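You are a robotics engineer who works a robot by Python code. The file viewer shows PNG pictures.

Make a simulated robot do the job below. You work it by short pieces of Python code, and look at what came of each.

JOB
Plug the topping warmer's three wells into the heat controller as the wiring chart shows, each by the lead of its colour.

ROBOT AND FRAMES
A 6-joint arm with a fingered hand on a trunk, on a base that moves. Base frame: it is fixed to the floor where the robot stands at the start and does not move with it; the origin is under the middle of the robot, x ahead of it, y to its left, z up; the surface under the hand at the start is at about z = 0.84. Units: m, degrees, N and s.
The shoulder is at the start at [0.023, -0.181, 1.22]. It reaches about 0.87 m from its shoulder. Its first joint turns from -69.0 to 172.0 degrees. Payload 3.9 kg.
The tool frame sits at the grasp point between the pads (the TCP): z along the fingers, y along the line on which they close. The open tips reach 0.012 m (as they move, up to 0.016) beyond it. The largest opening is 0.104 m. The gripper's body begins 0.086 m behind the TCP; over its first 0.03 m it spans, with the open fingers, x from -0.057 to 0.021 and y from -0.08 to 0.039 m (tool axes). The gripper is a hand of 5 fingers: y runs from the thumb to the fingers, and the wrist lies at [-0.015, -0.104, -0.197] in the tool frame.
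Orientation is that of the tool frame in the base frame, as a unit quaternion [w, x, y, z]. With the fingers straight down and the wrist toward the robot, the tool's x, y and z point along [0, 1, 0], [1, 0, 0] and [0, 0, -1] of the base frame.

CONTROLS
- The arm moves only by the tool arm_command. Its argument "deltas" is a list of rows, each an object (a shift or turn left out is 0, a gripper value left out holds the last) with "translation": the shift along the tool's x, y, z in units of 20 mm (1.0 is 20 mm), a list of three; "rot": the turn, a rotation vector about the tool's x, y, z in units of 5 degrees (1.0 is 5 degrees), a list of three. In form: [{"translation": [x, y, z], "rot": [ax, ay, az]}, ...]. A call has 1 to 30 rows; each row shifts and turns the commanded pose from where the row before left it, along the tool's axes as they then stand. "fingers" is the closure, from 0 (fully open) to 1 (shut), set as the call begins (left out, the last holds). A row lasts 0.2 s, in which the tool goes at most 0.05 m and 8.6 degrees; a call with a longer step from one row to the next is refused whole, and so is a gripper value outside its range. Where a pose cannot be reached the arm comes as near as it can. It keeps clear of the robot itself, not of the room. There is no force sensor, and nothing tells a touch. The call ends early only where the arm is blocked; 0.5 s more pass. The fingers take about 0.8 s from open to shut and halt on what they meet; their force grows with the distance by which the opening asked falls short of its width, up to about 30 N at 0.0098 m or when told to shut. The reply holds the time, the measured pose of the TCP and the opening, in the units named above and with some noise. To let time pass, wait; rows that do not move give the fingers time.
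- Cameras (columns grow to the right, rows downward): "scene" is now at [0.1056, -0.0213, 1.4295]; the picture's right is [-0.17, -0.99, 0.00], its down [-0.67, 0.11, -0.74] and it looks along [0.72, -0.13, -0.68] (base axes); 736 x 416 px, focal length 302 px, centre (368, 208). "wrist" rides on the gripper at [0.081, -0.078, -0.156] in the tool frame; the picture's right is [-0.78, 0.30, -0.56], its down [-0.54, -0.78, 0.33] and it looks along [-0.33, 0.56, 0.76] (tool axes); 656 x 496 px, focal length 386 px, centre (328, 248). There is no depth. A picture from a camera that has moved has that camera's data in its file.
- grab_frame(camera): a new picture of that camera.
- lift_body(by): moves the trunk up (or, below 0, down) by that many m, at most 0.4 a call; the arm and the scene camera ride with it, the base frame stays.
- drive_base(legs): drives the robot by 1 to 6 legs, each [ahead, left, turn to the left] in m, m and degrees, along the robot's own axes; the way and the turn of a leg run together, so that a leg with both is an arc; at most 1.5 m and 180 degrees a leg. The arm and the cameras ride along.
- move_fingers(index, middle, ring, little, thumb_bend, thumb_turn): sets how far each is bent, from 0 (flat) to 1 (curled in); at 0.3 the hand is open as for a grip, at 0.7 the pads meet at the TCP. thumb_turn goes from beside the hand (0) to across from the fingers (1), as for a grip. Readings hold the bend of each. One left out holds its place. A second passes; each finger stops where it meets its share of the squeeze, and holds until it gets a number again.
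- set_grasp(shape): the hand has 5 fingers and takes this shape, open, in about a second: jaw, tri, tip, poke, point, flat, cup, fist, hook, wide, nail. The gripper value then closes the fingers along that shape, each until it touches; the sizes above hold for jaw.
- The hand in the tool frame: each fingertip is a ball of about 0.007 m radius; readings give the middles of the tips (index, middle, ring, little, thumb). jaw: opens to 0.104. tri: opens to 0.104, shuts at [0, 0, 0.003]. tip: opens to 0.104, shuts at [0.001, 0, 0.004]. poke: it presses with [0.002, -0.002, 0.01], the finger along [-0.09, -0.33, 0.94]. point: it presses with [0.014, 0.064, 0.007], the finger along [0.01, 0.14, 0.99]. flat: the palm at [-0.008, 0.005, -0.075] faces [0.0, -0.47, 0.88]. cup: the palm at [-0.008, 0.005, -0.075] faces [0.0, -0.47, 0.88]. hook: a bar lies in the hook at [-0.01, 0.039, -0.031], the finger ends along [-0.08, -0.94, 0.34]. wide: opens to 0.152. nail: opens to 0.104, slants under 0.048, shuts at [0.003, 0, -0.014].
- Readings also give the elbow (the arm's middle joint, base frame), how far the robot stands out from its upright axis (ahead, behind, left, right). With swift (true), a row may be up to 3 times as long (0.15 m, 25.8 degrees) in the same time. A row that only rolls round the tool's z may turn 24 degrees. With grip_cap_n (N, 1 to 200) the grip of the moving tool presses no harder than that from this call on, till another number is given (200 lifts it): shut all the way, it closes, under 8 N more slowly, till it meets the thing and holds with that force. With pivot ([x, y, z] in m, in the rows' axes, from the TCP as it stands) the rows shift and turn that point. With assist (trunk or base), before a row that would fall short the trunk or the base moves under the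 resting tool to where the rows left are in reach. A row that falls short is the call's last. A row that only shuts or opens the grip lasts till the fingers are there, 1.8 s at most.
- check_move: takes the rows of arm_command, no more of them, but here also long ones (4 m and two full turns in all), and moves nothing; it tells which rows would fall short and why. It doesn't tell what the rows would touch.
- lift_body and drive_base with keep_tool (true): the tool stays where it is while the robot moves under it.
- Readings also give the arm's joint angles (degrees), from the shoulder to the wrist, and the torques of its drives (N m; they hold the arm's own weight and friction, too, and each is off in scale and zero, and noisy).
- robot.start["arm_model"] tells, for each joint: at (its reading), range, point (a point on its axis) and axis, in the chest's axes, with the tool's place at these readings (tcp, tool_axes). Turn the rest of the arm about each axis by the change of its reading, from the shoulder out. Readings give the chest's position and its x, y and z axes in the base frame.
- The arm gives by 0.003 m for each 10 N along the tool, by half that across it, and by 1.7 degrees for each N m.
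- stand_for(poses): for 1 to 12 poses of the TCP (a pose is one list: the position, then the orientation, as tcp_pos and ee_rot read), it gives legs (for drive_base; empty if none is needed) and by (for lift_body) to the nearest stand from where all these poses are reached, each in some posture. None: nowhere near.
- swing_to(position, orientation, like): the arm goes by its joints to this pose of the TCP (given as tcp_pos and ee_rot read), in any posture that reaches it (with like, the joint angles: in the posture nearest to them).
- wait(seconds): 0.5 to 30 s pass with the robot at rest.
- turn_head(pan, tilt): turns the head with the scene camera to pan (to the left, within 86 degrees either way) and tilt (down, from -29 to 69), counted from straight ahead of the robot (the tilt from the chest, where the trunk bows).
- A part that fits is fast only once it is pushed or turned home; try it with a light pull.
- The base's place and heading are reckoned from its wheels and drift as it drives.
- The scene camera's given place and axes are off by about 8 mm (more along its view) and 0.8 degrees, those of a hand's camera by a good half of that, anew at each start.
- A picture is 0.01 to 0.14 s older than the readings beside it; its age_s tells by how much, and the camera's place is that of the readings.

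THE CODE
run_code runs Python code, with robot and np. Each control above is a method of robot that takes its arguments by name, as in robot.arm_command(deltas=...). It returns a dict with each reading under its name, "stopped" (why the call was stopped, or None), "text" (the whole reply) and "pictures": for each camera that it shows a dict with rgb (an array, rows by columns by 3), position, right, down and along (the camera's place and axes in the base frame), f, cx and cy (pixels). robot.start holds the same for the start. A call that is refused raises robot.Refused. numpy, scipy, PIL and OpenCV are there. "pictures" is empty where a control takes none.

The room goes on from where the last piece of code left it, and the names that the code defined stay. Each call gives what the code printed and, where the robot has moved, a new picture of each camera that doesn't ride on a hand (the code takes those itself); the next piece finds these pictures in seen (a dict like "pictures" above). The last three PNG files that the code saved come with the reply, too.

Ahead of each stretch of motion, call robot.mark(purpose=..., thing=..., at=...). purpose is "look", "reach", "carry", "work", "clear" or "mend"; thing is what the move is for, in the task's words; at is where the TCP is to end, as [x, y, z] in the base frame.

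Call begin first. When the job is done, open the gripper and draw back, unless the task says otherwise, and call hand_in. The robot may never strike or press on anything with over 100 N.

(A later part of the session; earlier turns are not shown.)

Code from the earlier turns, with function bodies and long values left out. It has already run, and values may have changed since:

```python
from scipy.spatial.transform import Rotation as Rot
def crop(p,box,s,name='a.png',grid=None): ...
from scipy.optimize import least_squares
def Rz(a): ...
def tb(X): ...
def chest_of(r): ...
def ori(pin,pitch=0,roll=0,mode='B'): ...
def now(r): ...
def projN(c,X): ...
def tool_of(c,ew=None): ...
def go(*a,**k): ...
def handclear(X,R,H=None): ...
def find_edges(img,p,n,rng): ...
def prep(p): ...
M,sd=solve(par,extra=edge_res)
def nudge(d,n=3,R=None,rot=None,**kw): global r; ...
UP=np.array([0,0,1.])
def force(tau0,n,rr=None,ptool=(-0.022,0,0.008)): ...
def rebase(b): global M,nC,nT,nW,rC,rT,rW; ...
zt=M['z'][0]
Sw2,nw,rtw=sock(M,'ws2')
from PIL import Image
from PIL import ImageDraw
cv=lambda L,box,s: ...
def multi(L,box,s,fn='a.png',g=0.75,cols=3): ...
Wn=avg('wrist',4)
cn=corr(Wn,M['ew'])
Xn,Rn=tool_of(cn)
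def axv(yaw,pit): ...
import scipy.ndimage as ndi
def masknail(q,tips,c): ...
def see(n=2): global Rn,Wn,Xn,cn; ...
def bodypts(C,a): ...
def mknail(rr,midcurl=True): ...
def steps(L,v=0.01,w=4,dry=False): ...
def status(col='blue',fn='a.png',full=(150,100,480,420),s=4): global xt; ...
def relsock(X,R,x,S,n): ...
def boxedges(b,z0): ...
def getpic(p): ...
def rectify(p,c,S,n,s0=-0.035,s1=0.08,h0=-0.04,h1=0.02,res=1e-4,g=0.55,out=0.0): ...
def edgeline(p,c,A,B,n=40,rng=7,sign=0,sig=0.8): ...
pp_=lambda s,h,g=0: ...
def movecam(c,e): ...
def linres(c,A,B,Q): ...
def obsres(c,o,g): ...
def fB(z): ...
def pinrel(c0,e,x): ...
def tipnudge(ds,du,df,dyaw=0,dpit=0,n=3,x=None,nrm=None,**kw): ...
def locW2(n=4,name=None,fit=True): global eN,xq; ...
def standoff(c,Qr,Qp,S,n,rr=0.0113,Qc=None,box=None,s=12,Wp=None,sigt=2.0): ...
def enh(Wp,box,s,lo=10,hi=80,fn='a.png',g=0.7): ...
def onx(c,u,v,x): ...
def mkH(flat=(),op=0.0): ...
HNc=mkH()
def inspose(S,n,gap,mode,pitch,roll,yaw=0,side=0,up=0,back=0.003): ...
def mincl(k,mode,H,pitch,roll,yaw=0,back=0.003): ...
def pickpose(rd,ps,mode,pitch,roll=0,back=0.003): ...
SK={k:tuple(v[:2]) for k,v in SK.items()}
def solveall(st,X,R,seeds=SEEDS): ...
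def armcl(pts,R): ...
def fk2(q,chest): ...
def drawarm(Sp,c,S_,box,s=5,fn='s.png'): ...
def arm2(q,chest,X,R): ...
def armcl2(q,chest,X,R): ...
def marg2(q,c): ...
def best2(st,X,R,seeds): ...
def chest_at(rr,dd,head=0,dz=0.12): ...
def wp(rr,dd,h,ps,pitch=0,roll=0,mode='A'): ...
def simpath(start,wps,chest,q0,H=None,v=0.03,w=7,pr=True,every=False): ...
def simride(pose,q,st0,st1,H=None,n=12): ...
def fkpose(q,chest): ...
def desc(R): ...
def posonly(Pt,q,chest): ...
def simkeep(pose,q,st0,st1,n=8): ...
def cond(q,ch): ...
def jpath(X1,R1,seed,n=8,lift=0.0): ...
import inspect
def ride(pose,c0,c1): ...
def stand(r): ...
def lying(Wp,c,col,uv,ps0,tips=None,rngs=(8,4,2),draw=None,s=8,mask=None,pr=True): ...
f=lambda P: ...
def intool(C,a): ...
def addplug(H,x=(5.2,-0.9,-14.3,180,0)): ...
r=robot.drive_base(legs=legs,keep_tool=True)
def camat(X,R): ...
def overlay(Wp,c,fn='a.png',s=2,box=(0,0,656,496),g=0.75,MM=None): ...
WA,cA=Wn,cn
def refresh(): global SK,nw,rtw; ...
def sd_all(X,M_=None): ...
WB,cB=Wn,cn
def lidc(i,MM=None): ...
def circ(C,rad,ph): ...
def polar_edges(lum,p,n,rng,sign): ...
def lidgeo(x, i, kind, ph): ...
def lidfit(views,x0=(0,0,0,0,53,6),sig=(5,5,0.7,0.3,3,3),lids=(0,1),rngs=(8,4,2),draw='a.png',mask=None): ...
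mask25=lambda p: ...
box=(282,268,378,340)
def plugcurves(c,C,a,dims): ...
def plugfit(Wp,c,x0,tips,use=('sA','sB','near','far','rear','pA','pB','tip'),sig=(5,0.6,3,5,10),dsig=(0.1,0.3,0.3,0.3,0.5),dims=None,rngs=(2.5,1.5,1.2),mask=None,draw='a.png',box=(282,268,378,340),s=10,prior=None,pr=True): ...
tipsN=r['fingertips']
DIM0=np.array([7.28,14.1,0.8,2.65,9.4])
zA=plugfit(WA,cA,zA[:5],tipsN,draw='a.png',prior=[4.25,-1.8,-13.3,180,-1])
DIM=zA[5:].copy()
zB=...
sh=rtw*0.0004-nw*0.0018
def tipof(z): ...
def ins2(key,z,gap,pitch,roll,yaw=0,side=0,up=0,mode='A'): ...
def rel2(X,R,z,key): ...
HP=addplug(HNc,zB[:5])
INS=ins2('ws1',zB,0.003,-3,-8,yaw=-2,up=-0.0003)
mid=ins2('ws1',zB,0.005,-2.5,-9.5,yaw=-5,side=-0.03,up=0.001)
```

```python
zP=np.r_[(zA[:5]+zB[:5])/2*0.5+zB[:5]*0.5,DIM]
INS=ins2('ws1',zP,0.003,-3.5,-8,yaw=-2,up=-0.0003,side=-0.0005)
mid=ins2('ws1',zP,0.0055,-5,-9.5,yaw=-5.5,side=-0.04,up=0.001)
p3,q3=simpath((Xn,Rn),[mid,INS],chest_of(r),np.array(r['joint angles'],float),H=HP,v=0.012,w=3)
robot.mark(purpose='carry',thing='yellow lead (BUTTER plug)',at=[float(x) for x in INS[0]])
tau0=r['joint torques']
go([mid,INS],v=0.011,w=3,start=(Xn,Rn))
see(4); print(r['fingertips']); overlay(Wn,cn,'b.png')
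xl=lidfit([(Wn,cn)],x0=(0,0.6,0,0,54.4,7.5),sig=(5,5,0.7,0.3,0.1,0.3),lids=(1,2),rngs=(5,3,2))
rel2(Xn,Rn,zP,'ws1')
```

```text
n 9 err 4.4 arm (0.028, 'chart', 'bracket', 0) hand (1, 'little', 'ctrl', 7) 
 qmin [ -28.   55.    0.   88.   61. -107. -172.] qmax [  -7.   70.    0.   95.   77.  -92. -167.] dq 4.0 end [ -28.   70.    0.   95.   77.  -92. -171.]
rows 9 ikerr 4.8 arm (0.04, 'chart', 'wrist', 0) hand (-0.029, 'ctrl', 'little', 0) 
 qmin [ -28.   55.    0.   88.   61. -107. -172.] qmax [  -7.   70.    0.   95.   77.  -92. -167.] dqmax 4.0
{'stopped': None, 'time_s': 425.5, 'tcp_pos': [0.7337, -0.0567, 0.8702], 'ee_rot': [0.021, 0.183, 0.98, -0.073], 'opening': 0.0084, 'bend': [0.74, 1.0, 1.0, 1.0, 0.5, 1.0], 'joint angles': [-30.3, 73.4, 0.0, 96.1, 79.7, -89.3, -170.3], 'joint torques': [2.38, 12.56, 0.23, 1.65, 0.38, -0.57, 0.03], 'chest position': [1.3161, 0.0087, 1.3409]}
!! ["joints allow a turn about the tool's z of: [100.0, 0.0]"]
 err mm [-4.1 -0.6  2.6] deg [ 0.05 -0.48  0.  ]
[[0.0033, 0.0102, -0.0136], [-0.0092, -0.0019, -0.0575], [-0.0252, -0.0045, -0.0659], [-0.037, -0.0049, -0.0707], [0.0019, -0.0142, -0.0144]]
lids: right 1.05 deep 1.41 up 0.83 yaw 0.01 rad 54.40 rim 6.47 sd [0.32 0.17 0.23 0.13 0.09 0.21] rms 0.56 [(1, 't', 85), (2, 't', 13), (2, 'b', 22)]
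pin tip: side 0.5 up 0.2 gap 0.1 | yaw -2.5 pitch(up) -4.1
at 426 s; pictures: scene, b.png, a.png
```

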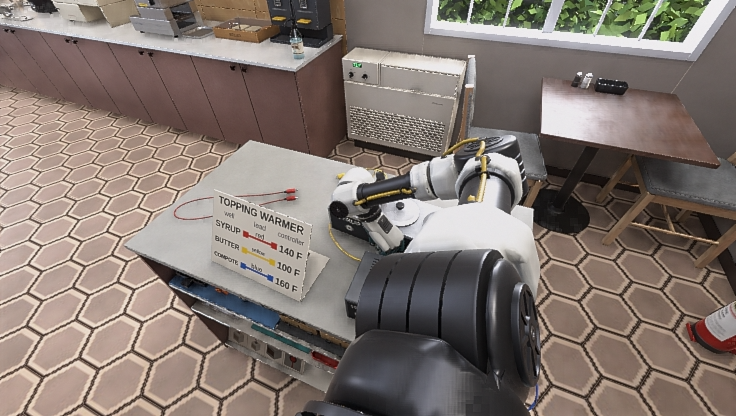

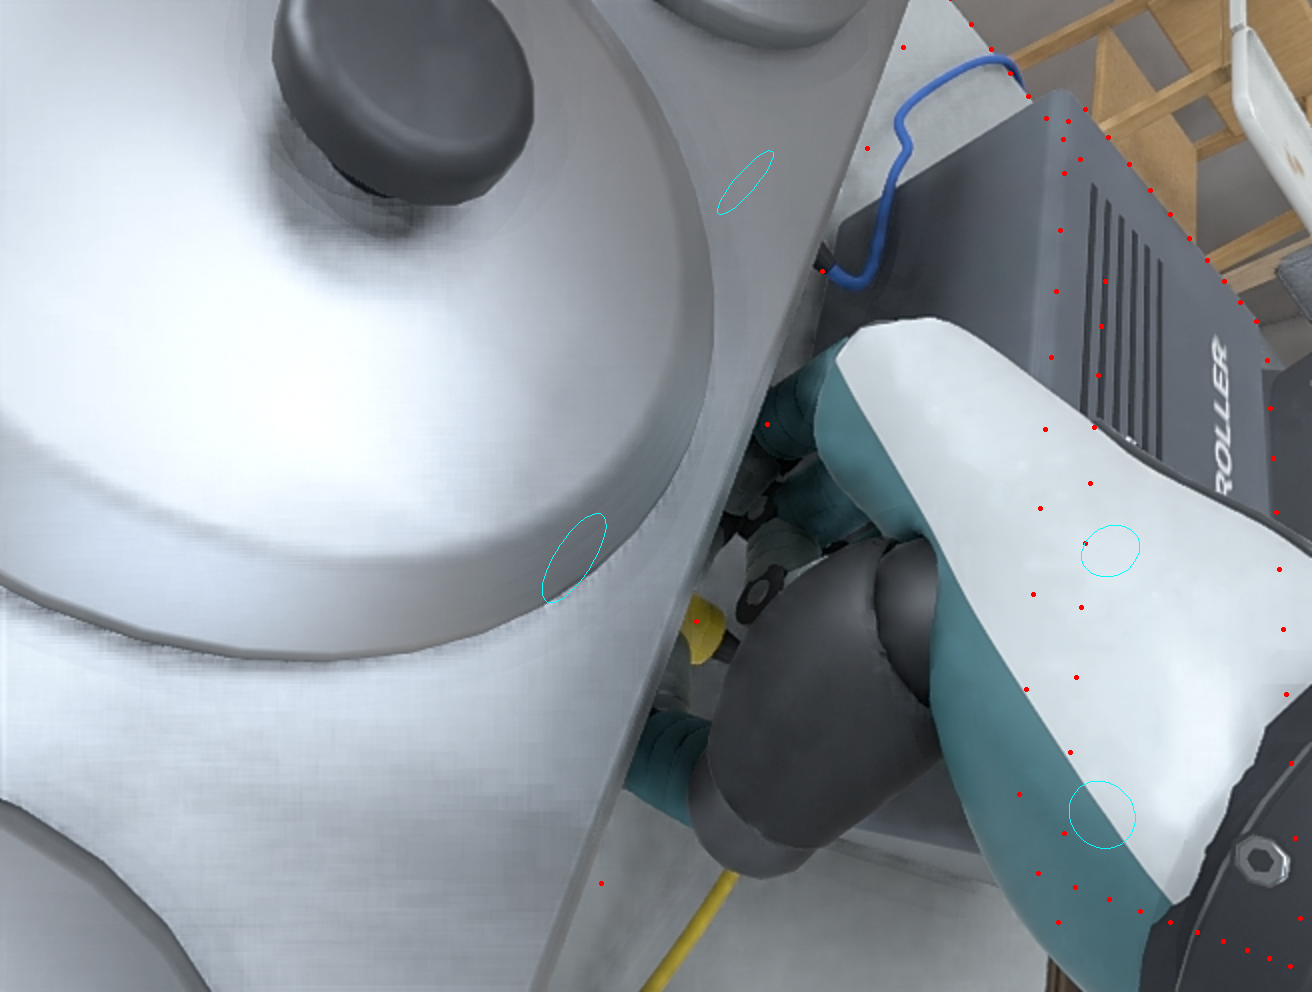

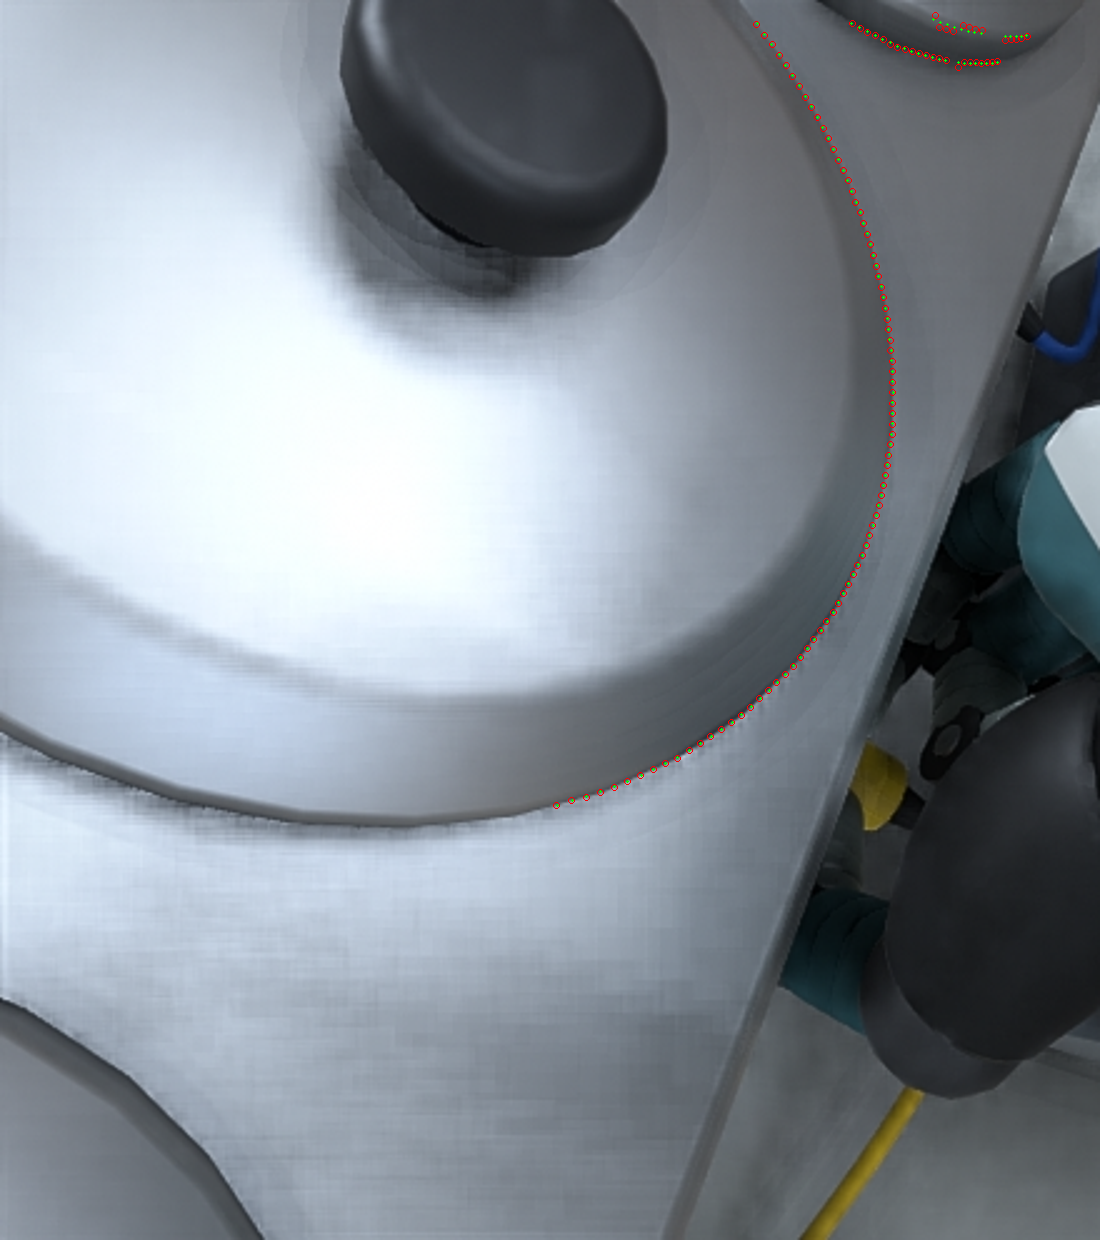

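```python
WC,cC=Wn,cn
src=inspect.getsource(lidfit).replace('face>0.25','face>fmin').replace("mask=None):","mask=None,fmin=0.25):")
exec(src)
xl=lidfit([(WC,cC)],x0=(1,1.4,0.5,0,54.4,7.0),sig=(5,5,0.7,0.3,0.1,0.5),lids=(0,1,2),rngs=(3,2),fmin=0.12)
multi([WB,WC],(320,270,400,350),8,'b.png',g=0.55,cols=2)
print(r['joint torques'],tau0)
```

```text
lids: right 1.35 deep 1.30 up 0.68 yaw 0.11 rad 54.44 rim 6.38 sd [0.08 0.13 0.15 0.06 0.09 0.17] rms 0.53 [(0, 't', 9), (0, 'b', 0), (1, 't', 85), (2, 't', 12), (2, 'b', 27)]
[2.38, 12.56, 0.23, 1.65, 0.38, -0.57, 0.03] [4.4, 14.97, 0.14, 2.27, -0.69, -0.56, 0.03]
at 426 s; pictures: a.png, b.png
```

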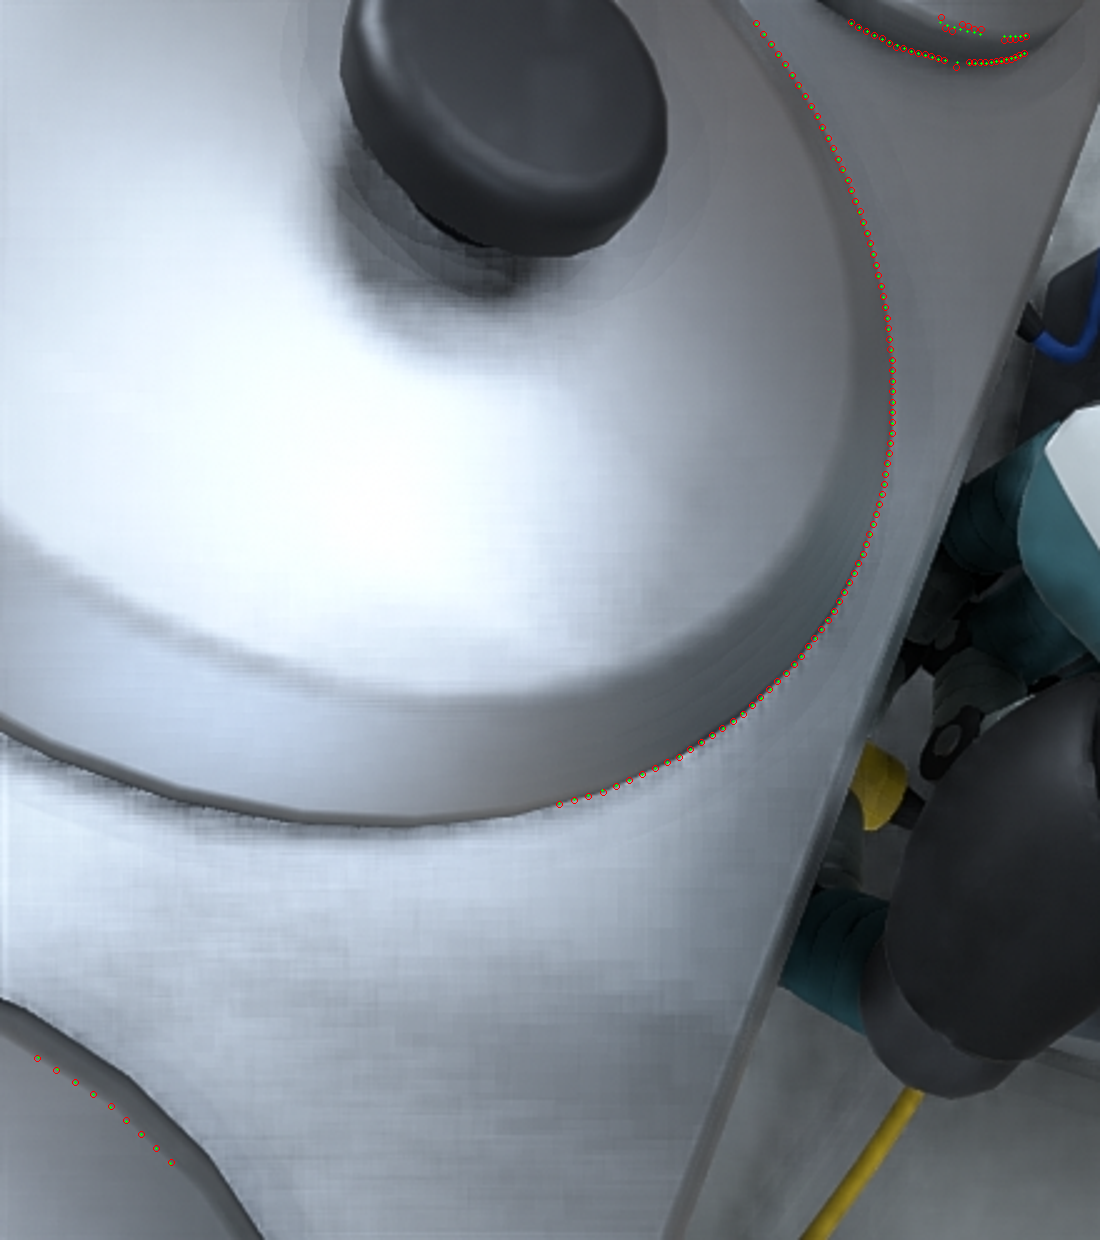

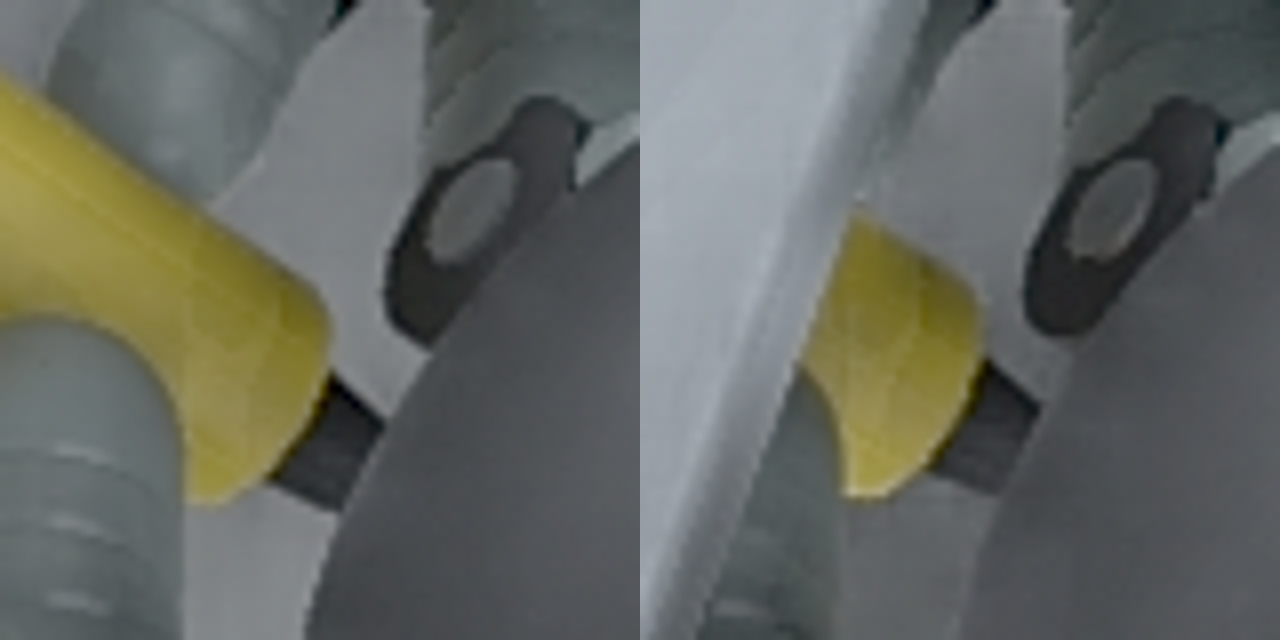

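```python
edge=lambda p:(p[:,0]-346)*0.925+(p[:,1]-297)*0.38<3.0
tips=r['fingertips']
zB2=plugfit(WB,cB,zB[:5],tipsN,use=('sA','sB','rear'),dims=DIM,dsig=[0.01]*5,draw=None,prior=zP[:5],sig=(0.5,0.3,0.3,3,1.5),mask=edge)
pri=zP[:5]+np.array([-0.7,0,0.2,0,0])
zC=plugfit(WC,cC,zB[:5]+np.array([-0.7,0,0,3,0]),tips,use=('sA','sB','rear'),dims=DIM,dsig=[0.01]*5,draw='a.png',prior=pri,sig=(0.5,0.3,0.3,3,1.5),mask=edge)
rel2(Xn,Rn,zC,'ws1')
h=handclear(Xn,Rn,HP); print(sorted([(v[1],k,v[0]) for k,v in h.items()])[:5])
```

```text
x [  4.93  -2.41 -13.94 179.72  -0.38] dims [ 7.29 14.    0.73  2.64  9.75] sd [0.18 0.22 0.27 1.32 1.17] rms 0.16 tip [ 28.7  -2.3 -14.1]
x [  4.29  -2.23 -13.8  182.99  -0.2 ] dims [ 7.28 14.    0.73  2.64  9.75] sd [0.18 0.23 0.26 1.42 1.17] rms 0.14 tip [ 28.   -3.5 -13.9]
pin tip: side -1.1 up 0.3 gap 0.7 | yaw 1.3 pitch(up) -3.5
[(0, 'pin', 'warmer'), (4, 'little', 'ctrl'), (4, 'thumb', 'warmer'), (9, 'plug', 'warmer'), (10, 'index', 'warmer')]
at 426 s; pictures: a.png
```

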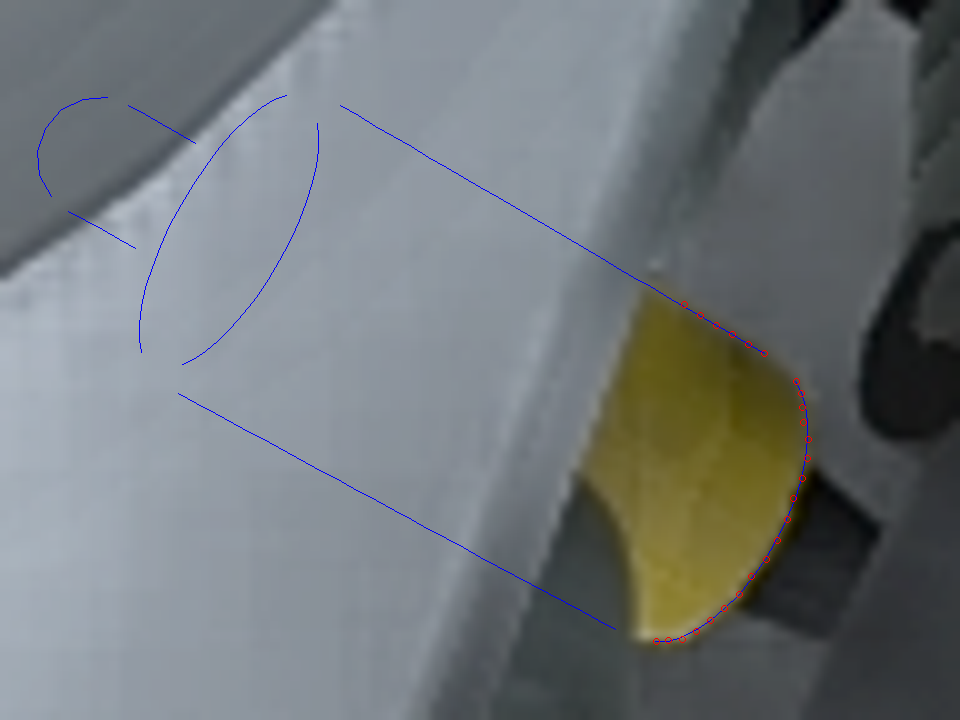

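```python
def tn(key,z,ds,du,df,dyaw=0,dpit=0,n=2,**kw):
    nrm=SK[key][1]; rt_=np.cross(-nrm,UP); off=Rn@tipof(z); rv=UP*dyaw+rt_*dpit; Rr=Rot.from_rotvec(np.radians(rv)).as_matrix()
    d=(rt_*ds+UP*du-nrm*df)/1000+off-Rr@off
    nudge(d,n=n,rot=rv if np.linalg.norm(rv)>0 else None,**kw)
def topedge(c):
    S,n=SK['ws1']; P=np.array([S+rtw*s_ for s_ in(-0.03,0.03)])-nw*0.002; P[:,2]=zt+0.0919-0.0005; u=projN(c,P); t=u[1]-u[0]; t/=np.linalg.norm(t); n_=np.array([-t[1],t[0]]); n_*=np.sign(n_[0])
    return lambda p:(p-u[0])@n_<4
def look1(z,key='ws1',lids=(0,1,2),prior=None,x0=None):
    global xl
    see(3); tips=r['fingertips']
    xl=lidfit([(Wn,cn)],x0=(1.2,1.3,0.7,0,54.4,6.4) if x0 is None else x0,sig=(5,5,0.5,0.2,0.05,0.1),lids=lids,rngs=(5,3,2),fmin=0.12,draw=None)
    mid=(np.array(tips[0])+np.array(tips[4]))*500
    pri=zP[:5].copy() if prior is None else prior; pri[0]+=mid[0]-3.3
    try: z=plugfit(Wn,cn,z[:5],tips,use=('sA','sB','rear'),dims=DIM,dsig=[0.01]*5,draw='a.png',prior=pri,sig=(1.0,0.4,0.4,3,2),mask=topedge(cn),box=(300,260,400,350))
    except Exception as e: print('no fit',e)
    d=rel2(Xn,Rn,z,key)*1000; print('TRUE side %.1f up %.1f gap %.1f'%(d[0]-xl[0],d[1]-(xl[2]+xl[5]-7.5),d[2]+xl[1]-0.58),'q',r['joint angles'])
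    return z
robot.mark(purpose='work',thing='yellow lead into BUTTER',at=[float(x) for x in ins2('ws1',zC,-0.0097,1,-8,yaw=-2)[0]])
tn('ws1',zC,2.1,-0.4,0.0,dpit=2.0,n=2)
zC=look1(zC)
```

```text
426.5 None 0.0084 [2.16, 9.71, 0.13, 2.21, 0.84, -0.68, 0.1] [0.0033, 0.0102, -0.0136] [0.0019, -0.0142, -0.0144] []
lids: right 0.51 deep 0.96 up -0.27 yaw 0.31 rad 54.40 rim 6.63 sd [0.06 0.08 0.12 0.06 0.05 0.14] rms 0.46 [(0, 't', 11), (0, 'b', 0), (1, 't', 85), (2, 't', 16), (2, 'b', 32)]
x [  4.37  -2.28 -13.97 182.88  -0.73] dims [ 7.28 14.    0.73  2.64  9.75] sd [0.24 0.27 0.35 1.55 1.43] rms 0.14 tip [ 28.1  -3.5 -14.3]
pin tip: side -0.1 up -0.2 gap -0.6 | yaw 1.5 pitch(up) -1.6
TRUE side -0.6 up 0.9 gap -0.2 q [-31.0, 73.5, 0.0, 96.9, 78.4, -89.2, -169.3]
at 427 s; pictures: scene, a.png
```

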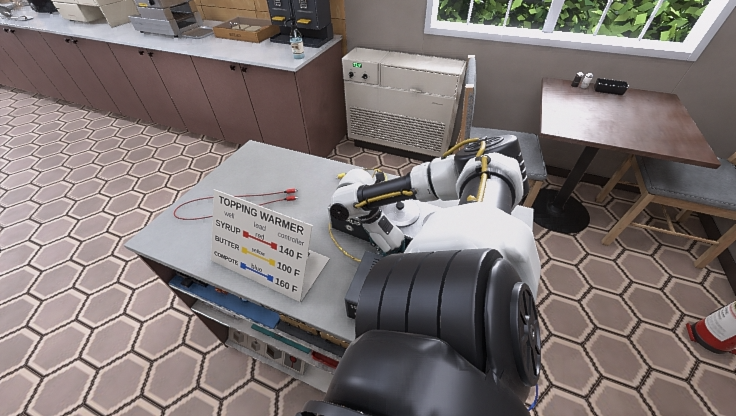

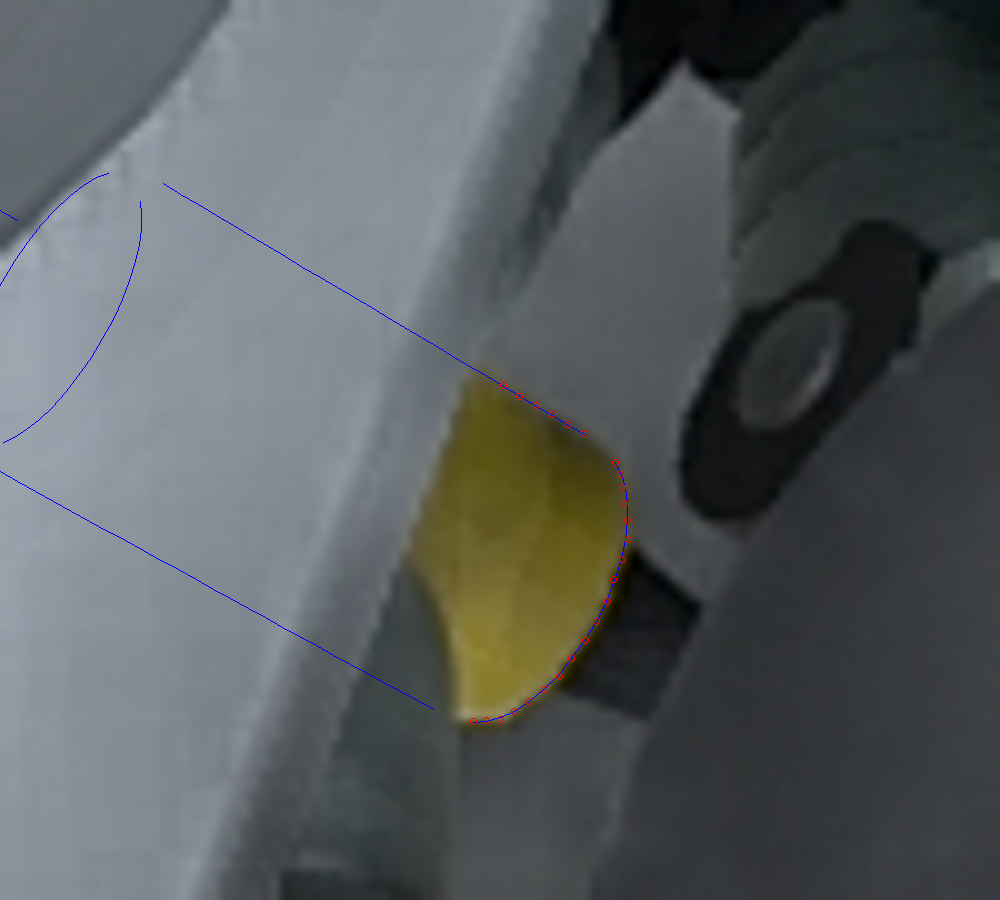

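```python
tau0=r['joint torques']
tn('ws1',zC,0.4,-0.4,3.0,dpit=1.0,n=2)
zC=look1(zC); force(tau0,nw,ptool=(0.028,0,-0.014))
```

```text
427.1 None 0.0084 [2.2, 11.76, 0.19, 1.57, 0.44, -0.51, 0.07] [0.0033, 0.0102, -0.0136] [0.0019, -0.0142, -0.0144] []
lids: right 0.76 deep 1.16 up 1.17 yaw 0.49 rad 54.75 rim 5.77 sd [0.09 0.19 0.14 0.06 0.14 0.14] rms 0.6 [(0, 't', 12), (0, 'b', 3), (1, 't', 85), (2, 't', 17), (2, 't', 1), (2, 'b', 32)]
x [  4.33  -2.25 -13.98 182.89  -1.01] dims [ 7.28 14.    0.73  2.64  9.75] sd [0.24 0.27 0.35 1.57 1.49] rms 0.14 tip [ 28.   -3.4 -14.4]
pin tip: side -0.4 up 1.5 gap -2.2 | yaw 1.8 pitch(up) -0.4
TRUE side -1.1 up 2.1 gap -1.6 q [-31.1, 73.2, 0.0, 97.1, 77.3, -89.4, -168.8]
hand pushes: in 1.8 right -1.2 up -0.2 N sd [0.7 0.6 1.4]
at 427 s; pictures: scene, a.png
```

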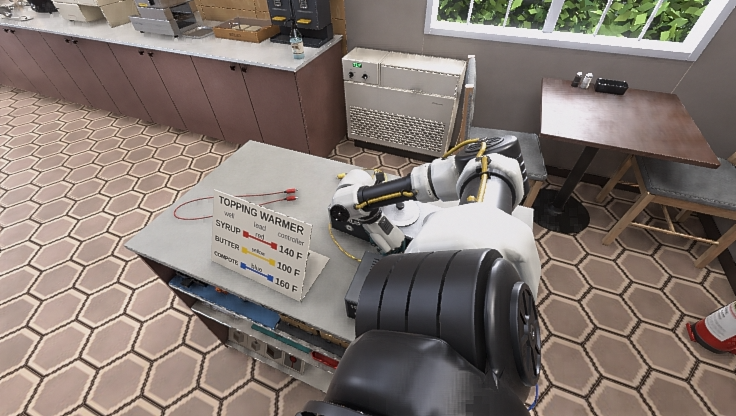

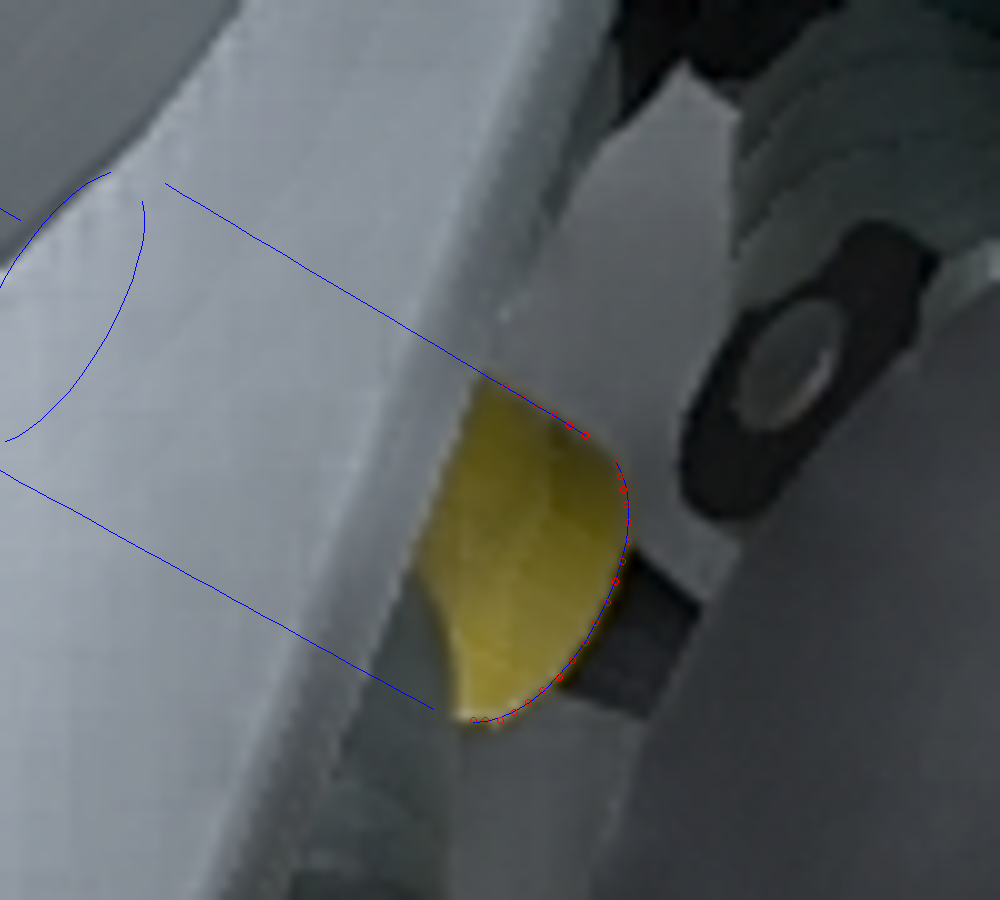

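```python
tn('ws1',zC,0.8,-1.7,1.5,dpit=0,n=2)
zC=look1(zC); force(tau0,nw,ptool=(0.028,0,-0.014))
```

```text
427.7 None 0.0084 [1.34, 11.26, 0.3, 0.61, -0.35, -0.45, 0.12] [0.0033, 0.0102, -0.0136] [0.0019, -0.0142, -0.0144] []
lids: right 0.46 deep 0.17 up -0.76 yaw 0.34 rad 54.42 rim 6.44 sd [0.06 0.08 0.08 0.06 0.05 0.09] rms 0.76 [(0, 't', 0), (0, 'b', 12), (1, 't', 87), (2, 't', 22), (2, 'b', 32)]
x [  3.94  -2.41 -13.97 185.16  -1.87] dims [ 7.28 14.    0.73  2.64  9.75] sd [0.25 0.29 0.36 1.72 1.75] rms 0.17 tip [ 27.6  -4.5 -14.7]
pin tip: side -1.2 up 0.3 gap -1.5 | yaw 3.8 pitch(up) 1.1
TRUE side -1.7 up 2.1 gap -1.9 q [-31.2, 72.9, 0.0, 96.9, 76.8, -89.2, -168.9]
hand pushes: in 5.6 right -1.5 up -2.1 N sd [0.7 0.6 1.4]
at 428 s; pictures: scene, a.png
```

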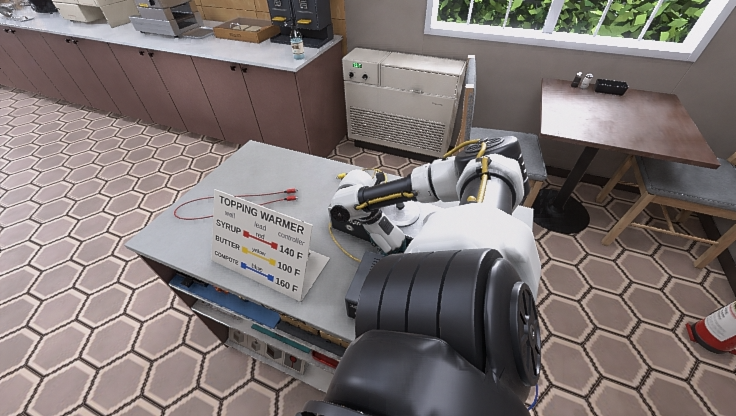

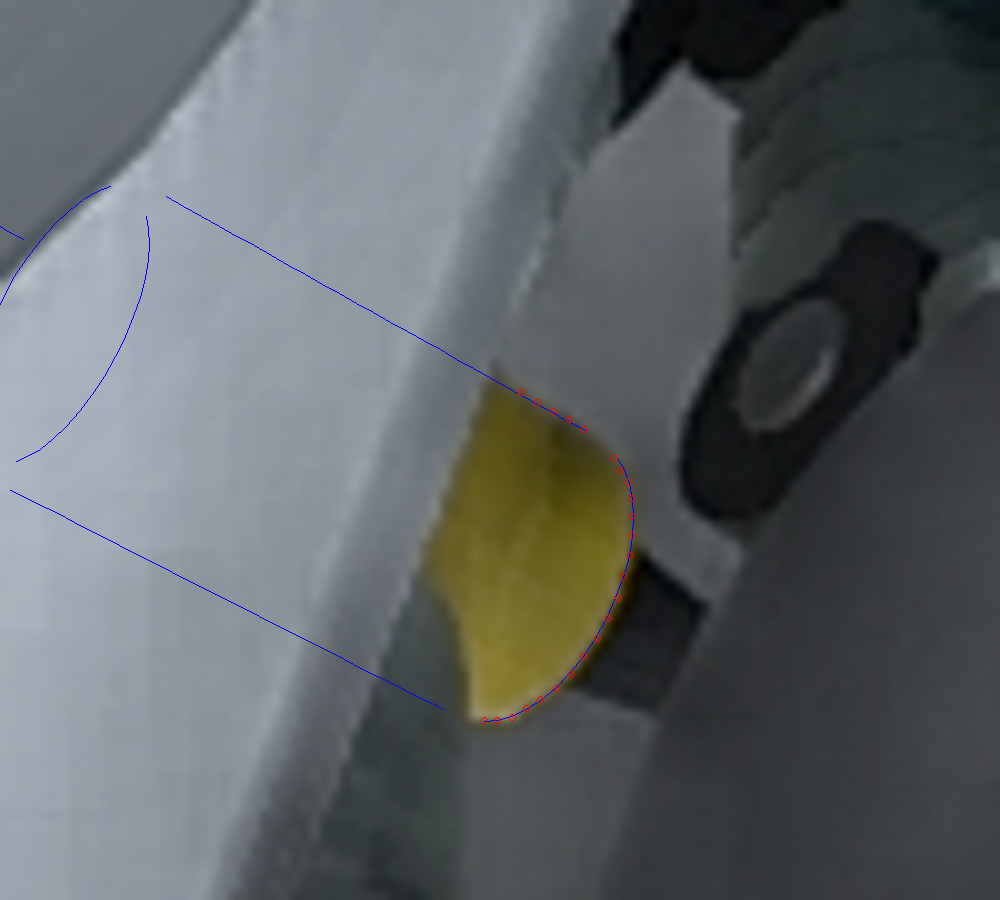

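```python
see(6); WD,cD=Wn,cn
crop(WD,(0,260,300,496),4,'a.png'); crop(WD,(120,0,460,200),4,'b.png'); crop(WB,(0,30,330,260),4,'c.png')
rel2(Xn,Rn,zC,'ws1'); print(tb(cn['position']),cn['position'][2]-zt)
```

```text
pin tip: side -1.2 up 0.3 gap -1.5 | yaw 3.8 pitch(up) 1.1
[0.1276 0.3292] 0.1870553819390579
at 428 s; pictures: a.png, b.png, c.png
```

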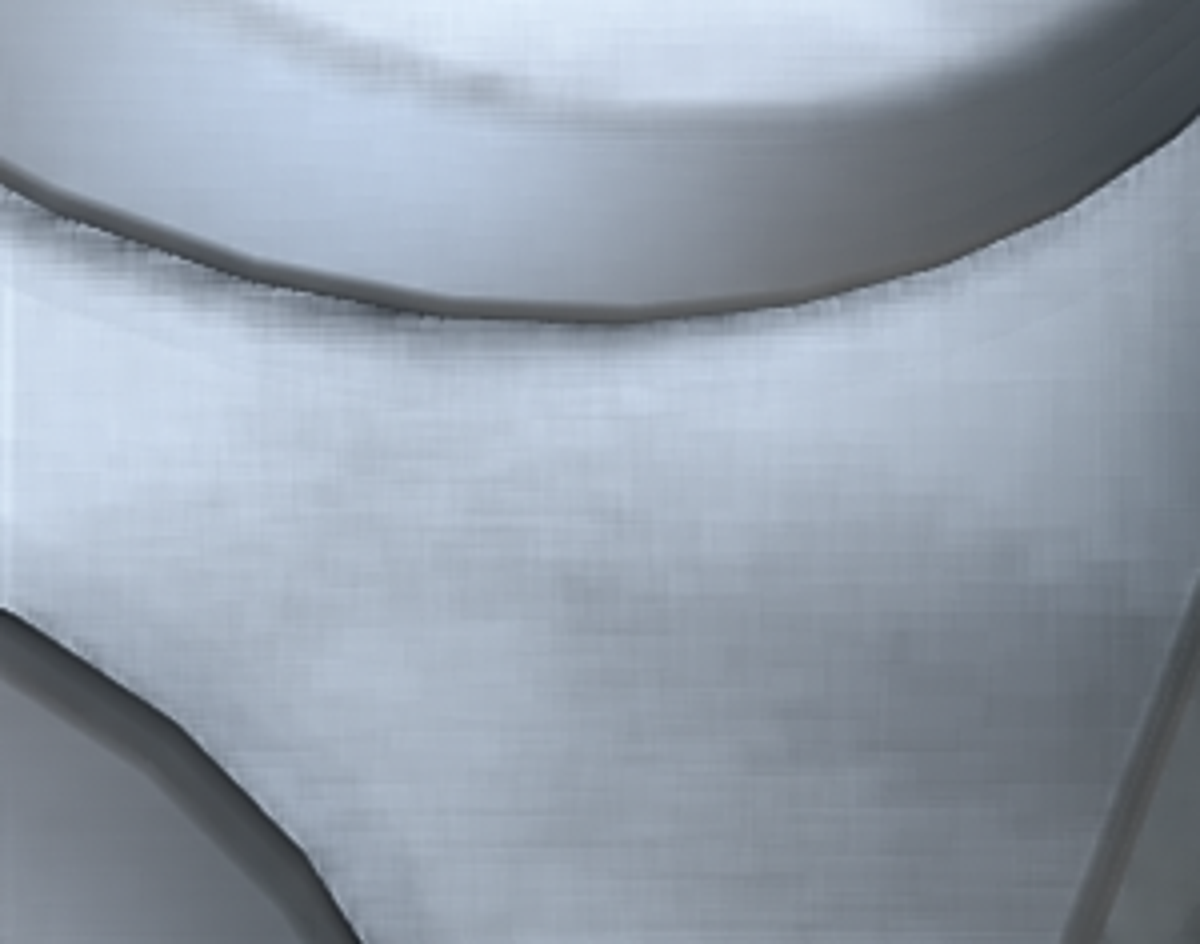

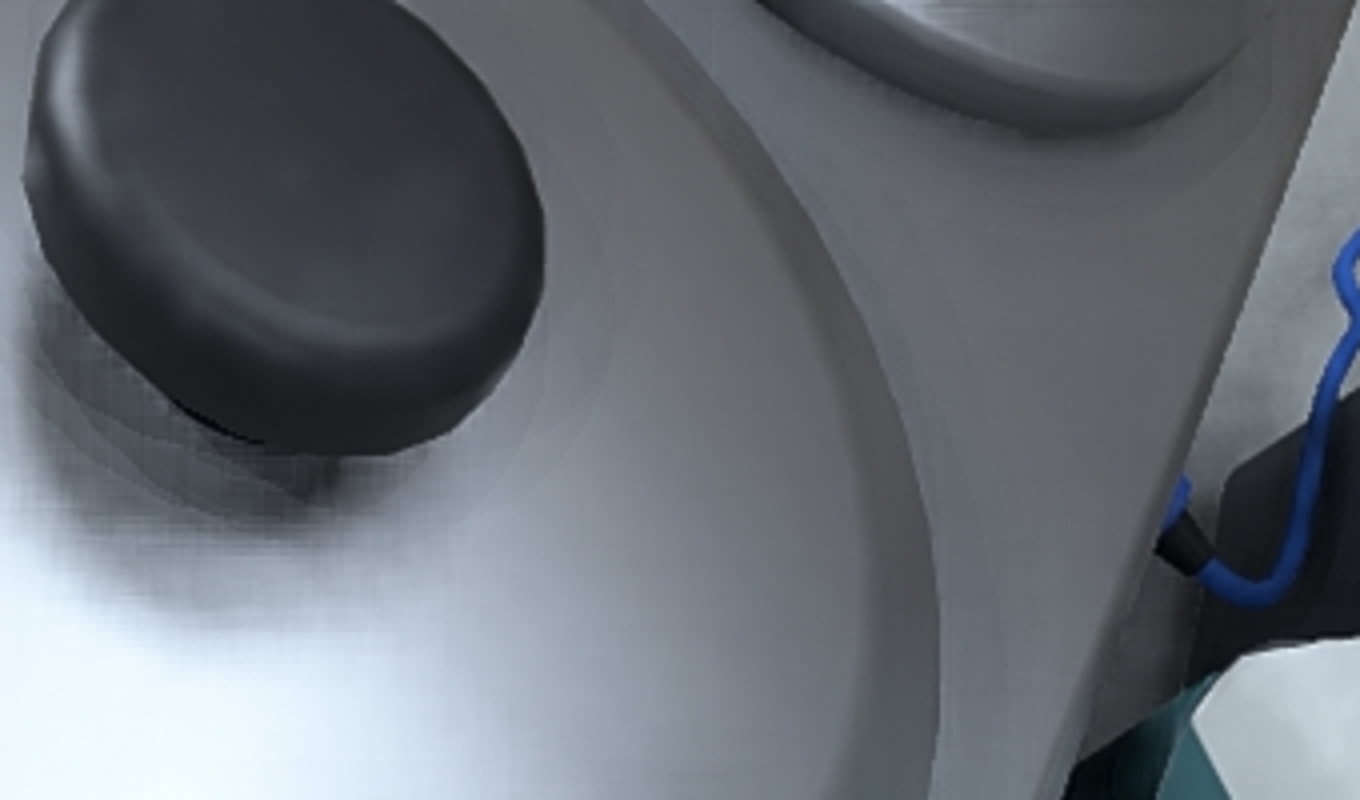

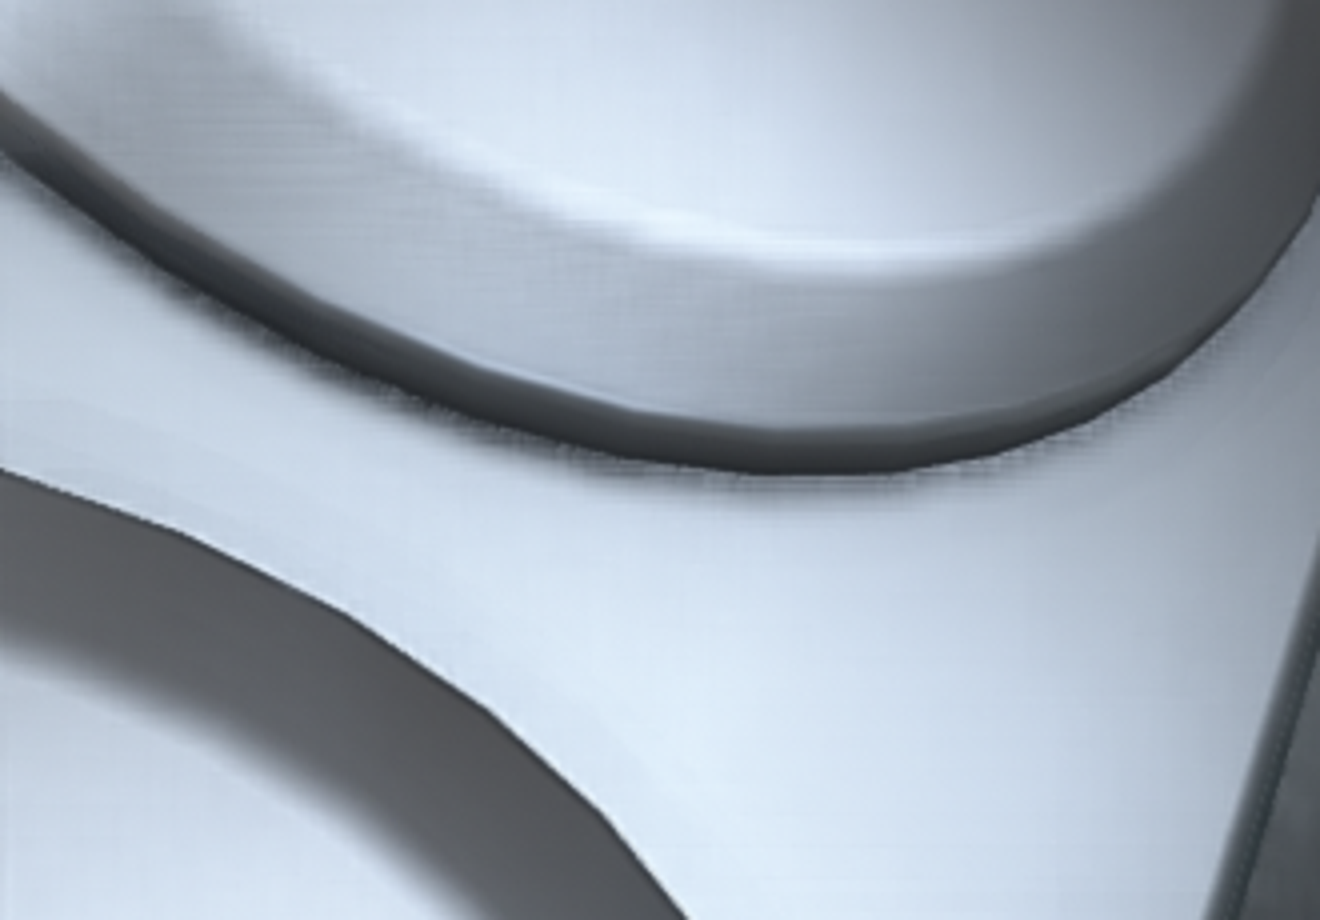

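```python
from scipy.spatial import ConvexHull
def lidpoly(i,x,g):
    ph=np.arange(32)*np.pi/16+np.radians(g[2]); C=lidc(i).copy(); C[2]=zt+M['w'][5]; S=SK['ws1'][0]
    P=np.vstack([circ(C,g[0]/1000,ph),circ(C+UP*g[1]/1000,g[0]/1000,ph)]); 
    return (P-S)@Rot.from_rotvec(np.radians(rtw*x[3]-nw*x[4]+UP*x[5])).as_matrix().T+S+(rtw*x[0]-nw*x[1]+UP*x[2])/1000
def lidsil(i,x,g,c):
    # visible silhouette as 3D segments
    P=lidpoly(i,x,g); B,T=P[:32],P[32:]; mid=(B+np.roll(B,-1,0))/2; out=mid-B.mean(0); face=((c['position']-mid)*out).sum(1)>0
    A=np.where(face[:,None],B,T); Bq=np.where(face[:,None],np.roll(B,-1,0),np.roll(T,-1,0)); return A,Bq,out/np.linalg.norm(out,axis=1)[:,None]
TT=np.linspace(0.1,0.9,5)
def lidpts(i,x,g,c):
    A,B,o=lidsil(i,x,g,c); return (A[:,None]*(1-TT[None,:,None])+B[:,None]*TT[None,:,None]).reshape(-1,3),np.repeat(B-A,5,0),np.repeat(o,5,0)
def lidfit2(views,X0=None,g0=(54.6,6.6,0),gs=(1,1,3),rs=0.15,rngs=(6,3,1.5),ts=(5,5,3),draw='a.png',pr=True):
    nv=len(views); xs=np.tile([0.5,1.0,0,0,0,0.2],(nv,1)) if X0 is None else np.array(X0,float); z=np.r_[xs.ravel(),g0]
    for rg in rngs:
        E=[]
        for j,(Wp,c,lids,mask) in enumerate(views):
            lum=Wp['rgb'].astype(float).mean(-1); lum=np.log(ndi.gaussian_filter(lum,0.4)+5)*100
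            for i in lids:
                P,T,o=lidpts(i,z[6*j:6*j+6],z[-3:],c); ok=(P-c['position'])@c['along']>0.03; p=projN(c,P); ok&=(p[:,0]>6)&(p[:,0]<650)&(p[:,1]>6)&(p[:,1]<490)
                if mask is not None: ok&=~mask(p)
                k=projN(c,lidc(i)[None]-UP*0.005)[0]
                if (lidc(i)-c['position'])@c['along']>0.02: ok&=np.linalg.norm(p-k,axis=1)>0.0175*386/((lidc(i)-c['position'])@c['along'])
                if ok.sum()==0: continue
                t=projN(c,P+T*0.01)-p; t/=np.linalg.norm(t,axis=1)[:,None]; n_=np.c_[-t[:,1],t[:,0]]; n_*=np.sign((n_*(projN(c,P+o*1e-4)-p)).sum(1))[:,None]
                q,st=polar_edges(lum,p[ok],n_[ok],rg,1); ii=np.where(ok)[0][st>4]; E.append((j,i,ii,q[st>4],n_[ii]))
        def f(z):
            o=[((projN(views[j][1],lidpts(i,z[6*j:6*j+6],z[-3:],views[j][1])[0][ii])-q)*n_).sum(1)/0.5 for j,i,ii,q,n_ in E]
            xs=z[:-3].reshape(nv,6)
            return np.concatenate(o+[(xs[:,:3]/np.array(ts)).ravel(),(xs[:,3:]/np.array([rs,rs,0.4])).ravel(),(z[-3:]-np.array(g0))/np.array(gs)])
        s=least_squares(f,z+1e-3,loss='soft_l1'); z=s.x
    sd=np.sqrt(np.diag(np.linalg.inv(s.jac.T@s.jac))); m=sum(len(e[2]) for e in E)
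    if pr:
        for j in range(nv): print(j,z[6*j:6*j+6].round(2),'sd',sd[6*j:6*j+6].round(2),[(e[1],len(e[2])) for e in E if e[0]==j])
        print('g',z[-3:].round(2),sd[-3:].round(2),'rms',(0.5*np.sqrt(np.mean(s.fun[:m]**2))).round(2))
    if draw:
        Wp,c=views[-1][:2]; im=Image.fromarray(Wp['rgb']).crop((0,0,460,496)).resize((1150,1240),Image.BICUBIC); d=ImageDraw.Draw(im)
        for j,i,ii,q,n_ in E:
            if j!=nv-1: continue
            for u,v in q*2.5: d.ellipse([u-3,v-3,u+3,v+3],outline='red')
            for u,v in projN(c,lidpts(i,z[6*j:6*j+6],z[-3:],c)[0][ii])*2.5: d.ellipse([u-1,v-1,u+1,v+1],fill='lime')
        im.save(draw)
    return z[:-3].reshape(nv,6),z[-3:]
xs,gL=lidfit2([(WB,cB,(0,1),None),(WC,cC,(0,1,2),None),(WD,cD,(0,1,2),None)])
```

```text
0 [-0.11  0.71  0.33  0.1  -0.06  0.26] sd [0.17 0.2  0.18 0.17 0.12 0.04] [(0, 44), (1, 59)]
1 [ 2.27  1.07  0.19 -0.04 -0.53  0.13] sd [0.12 0.14 0.19 0.13 0.15 0.04] [(0, 6), (1, 76), (2, 25)]
2 [ 0.33  0.59 -0.65  0.19 -0.23  0.19] sd [0.11 0.17 0.19 0.17 0.14 0.04] [(0, 10), (1, 78), (2, 29)]
g [54.94  5.83  0.46] [0.04 0.15 0.17] rms 0.37
at 428 s; pictures: a.png
```

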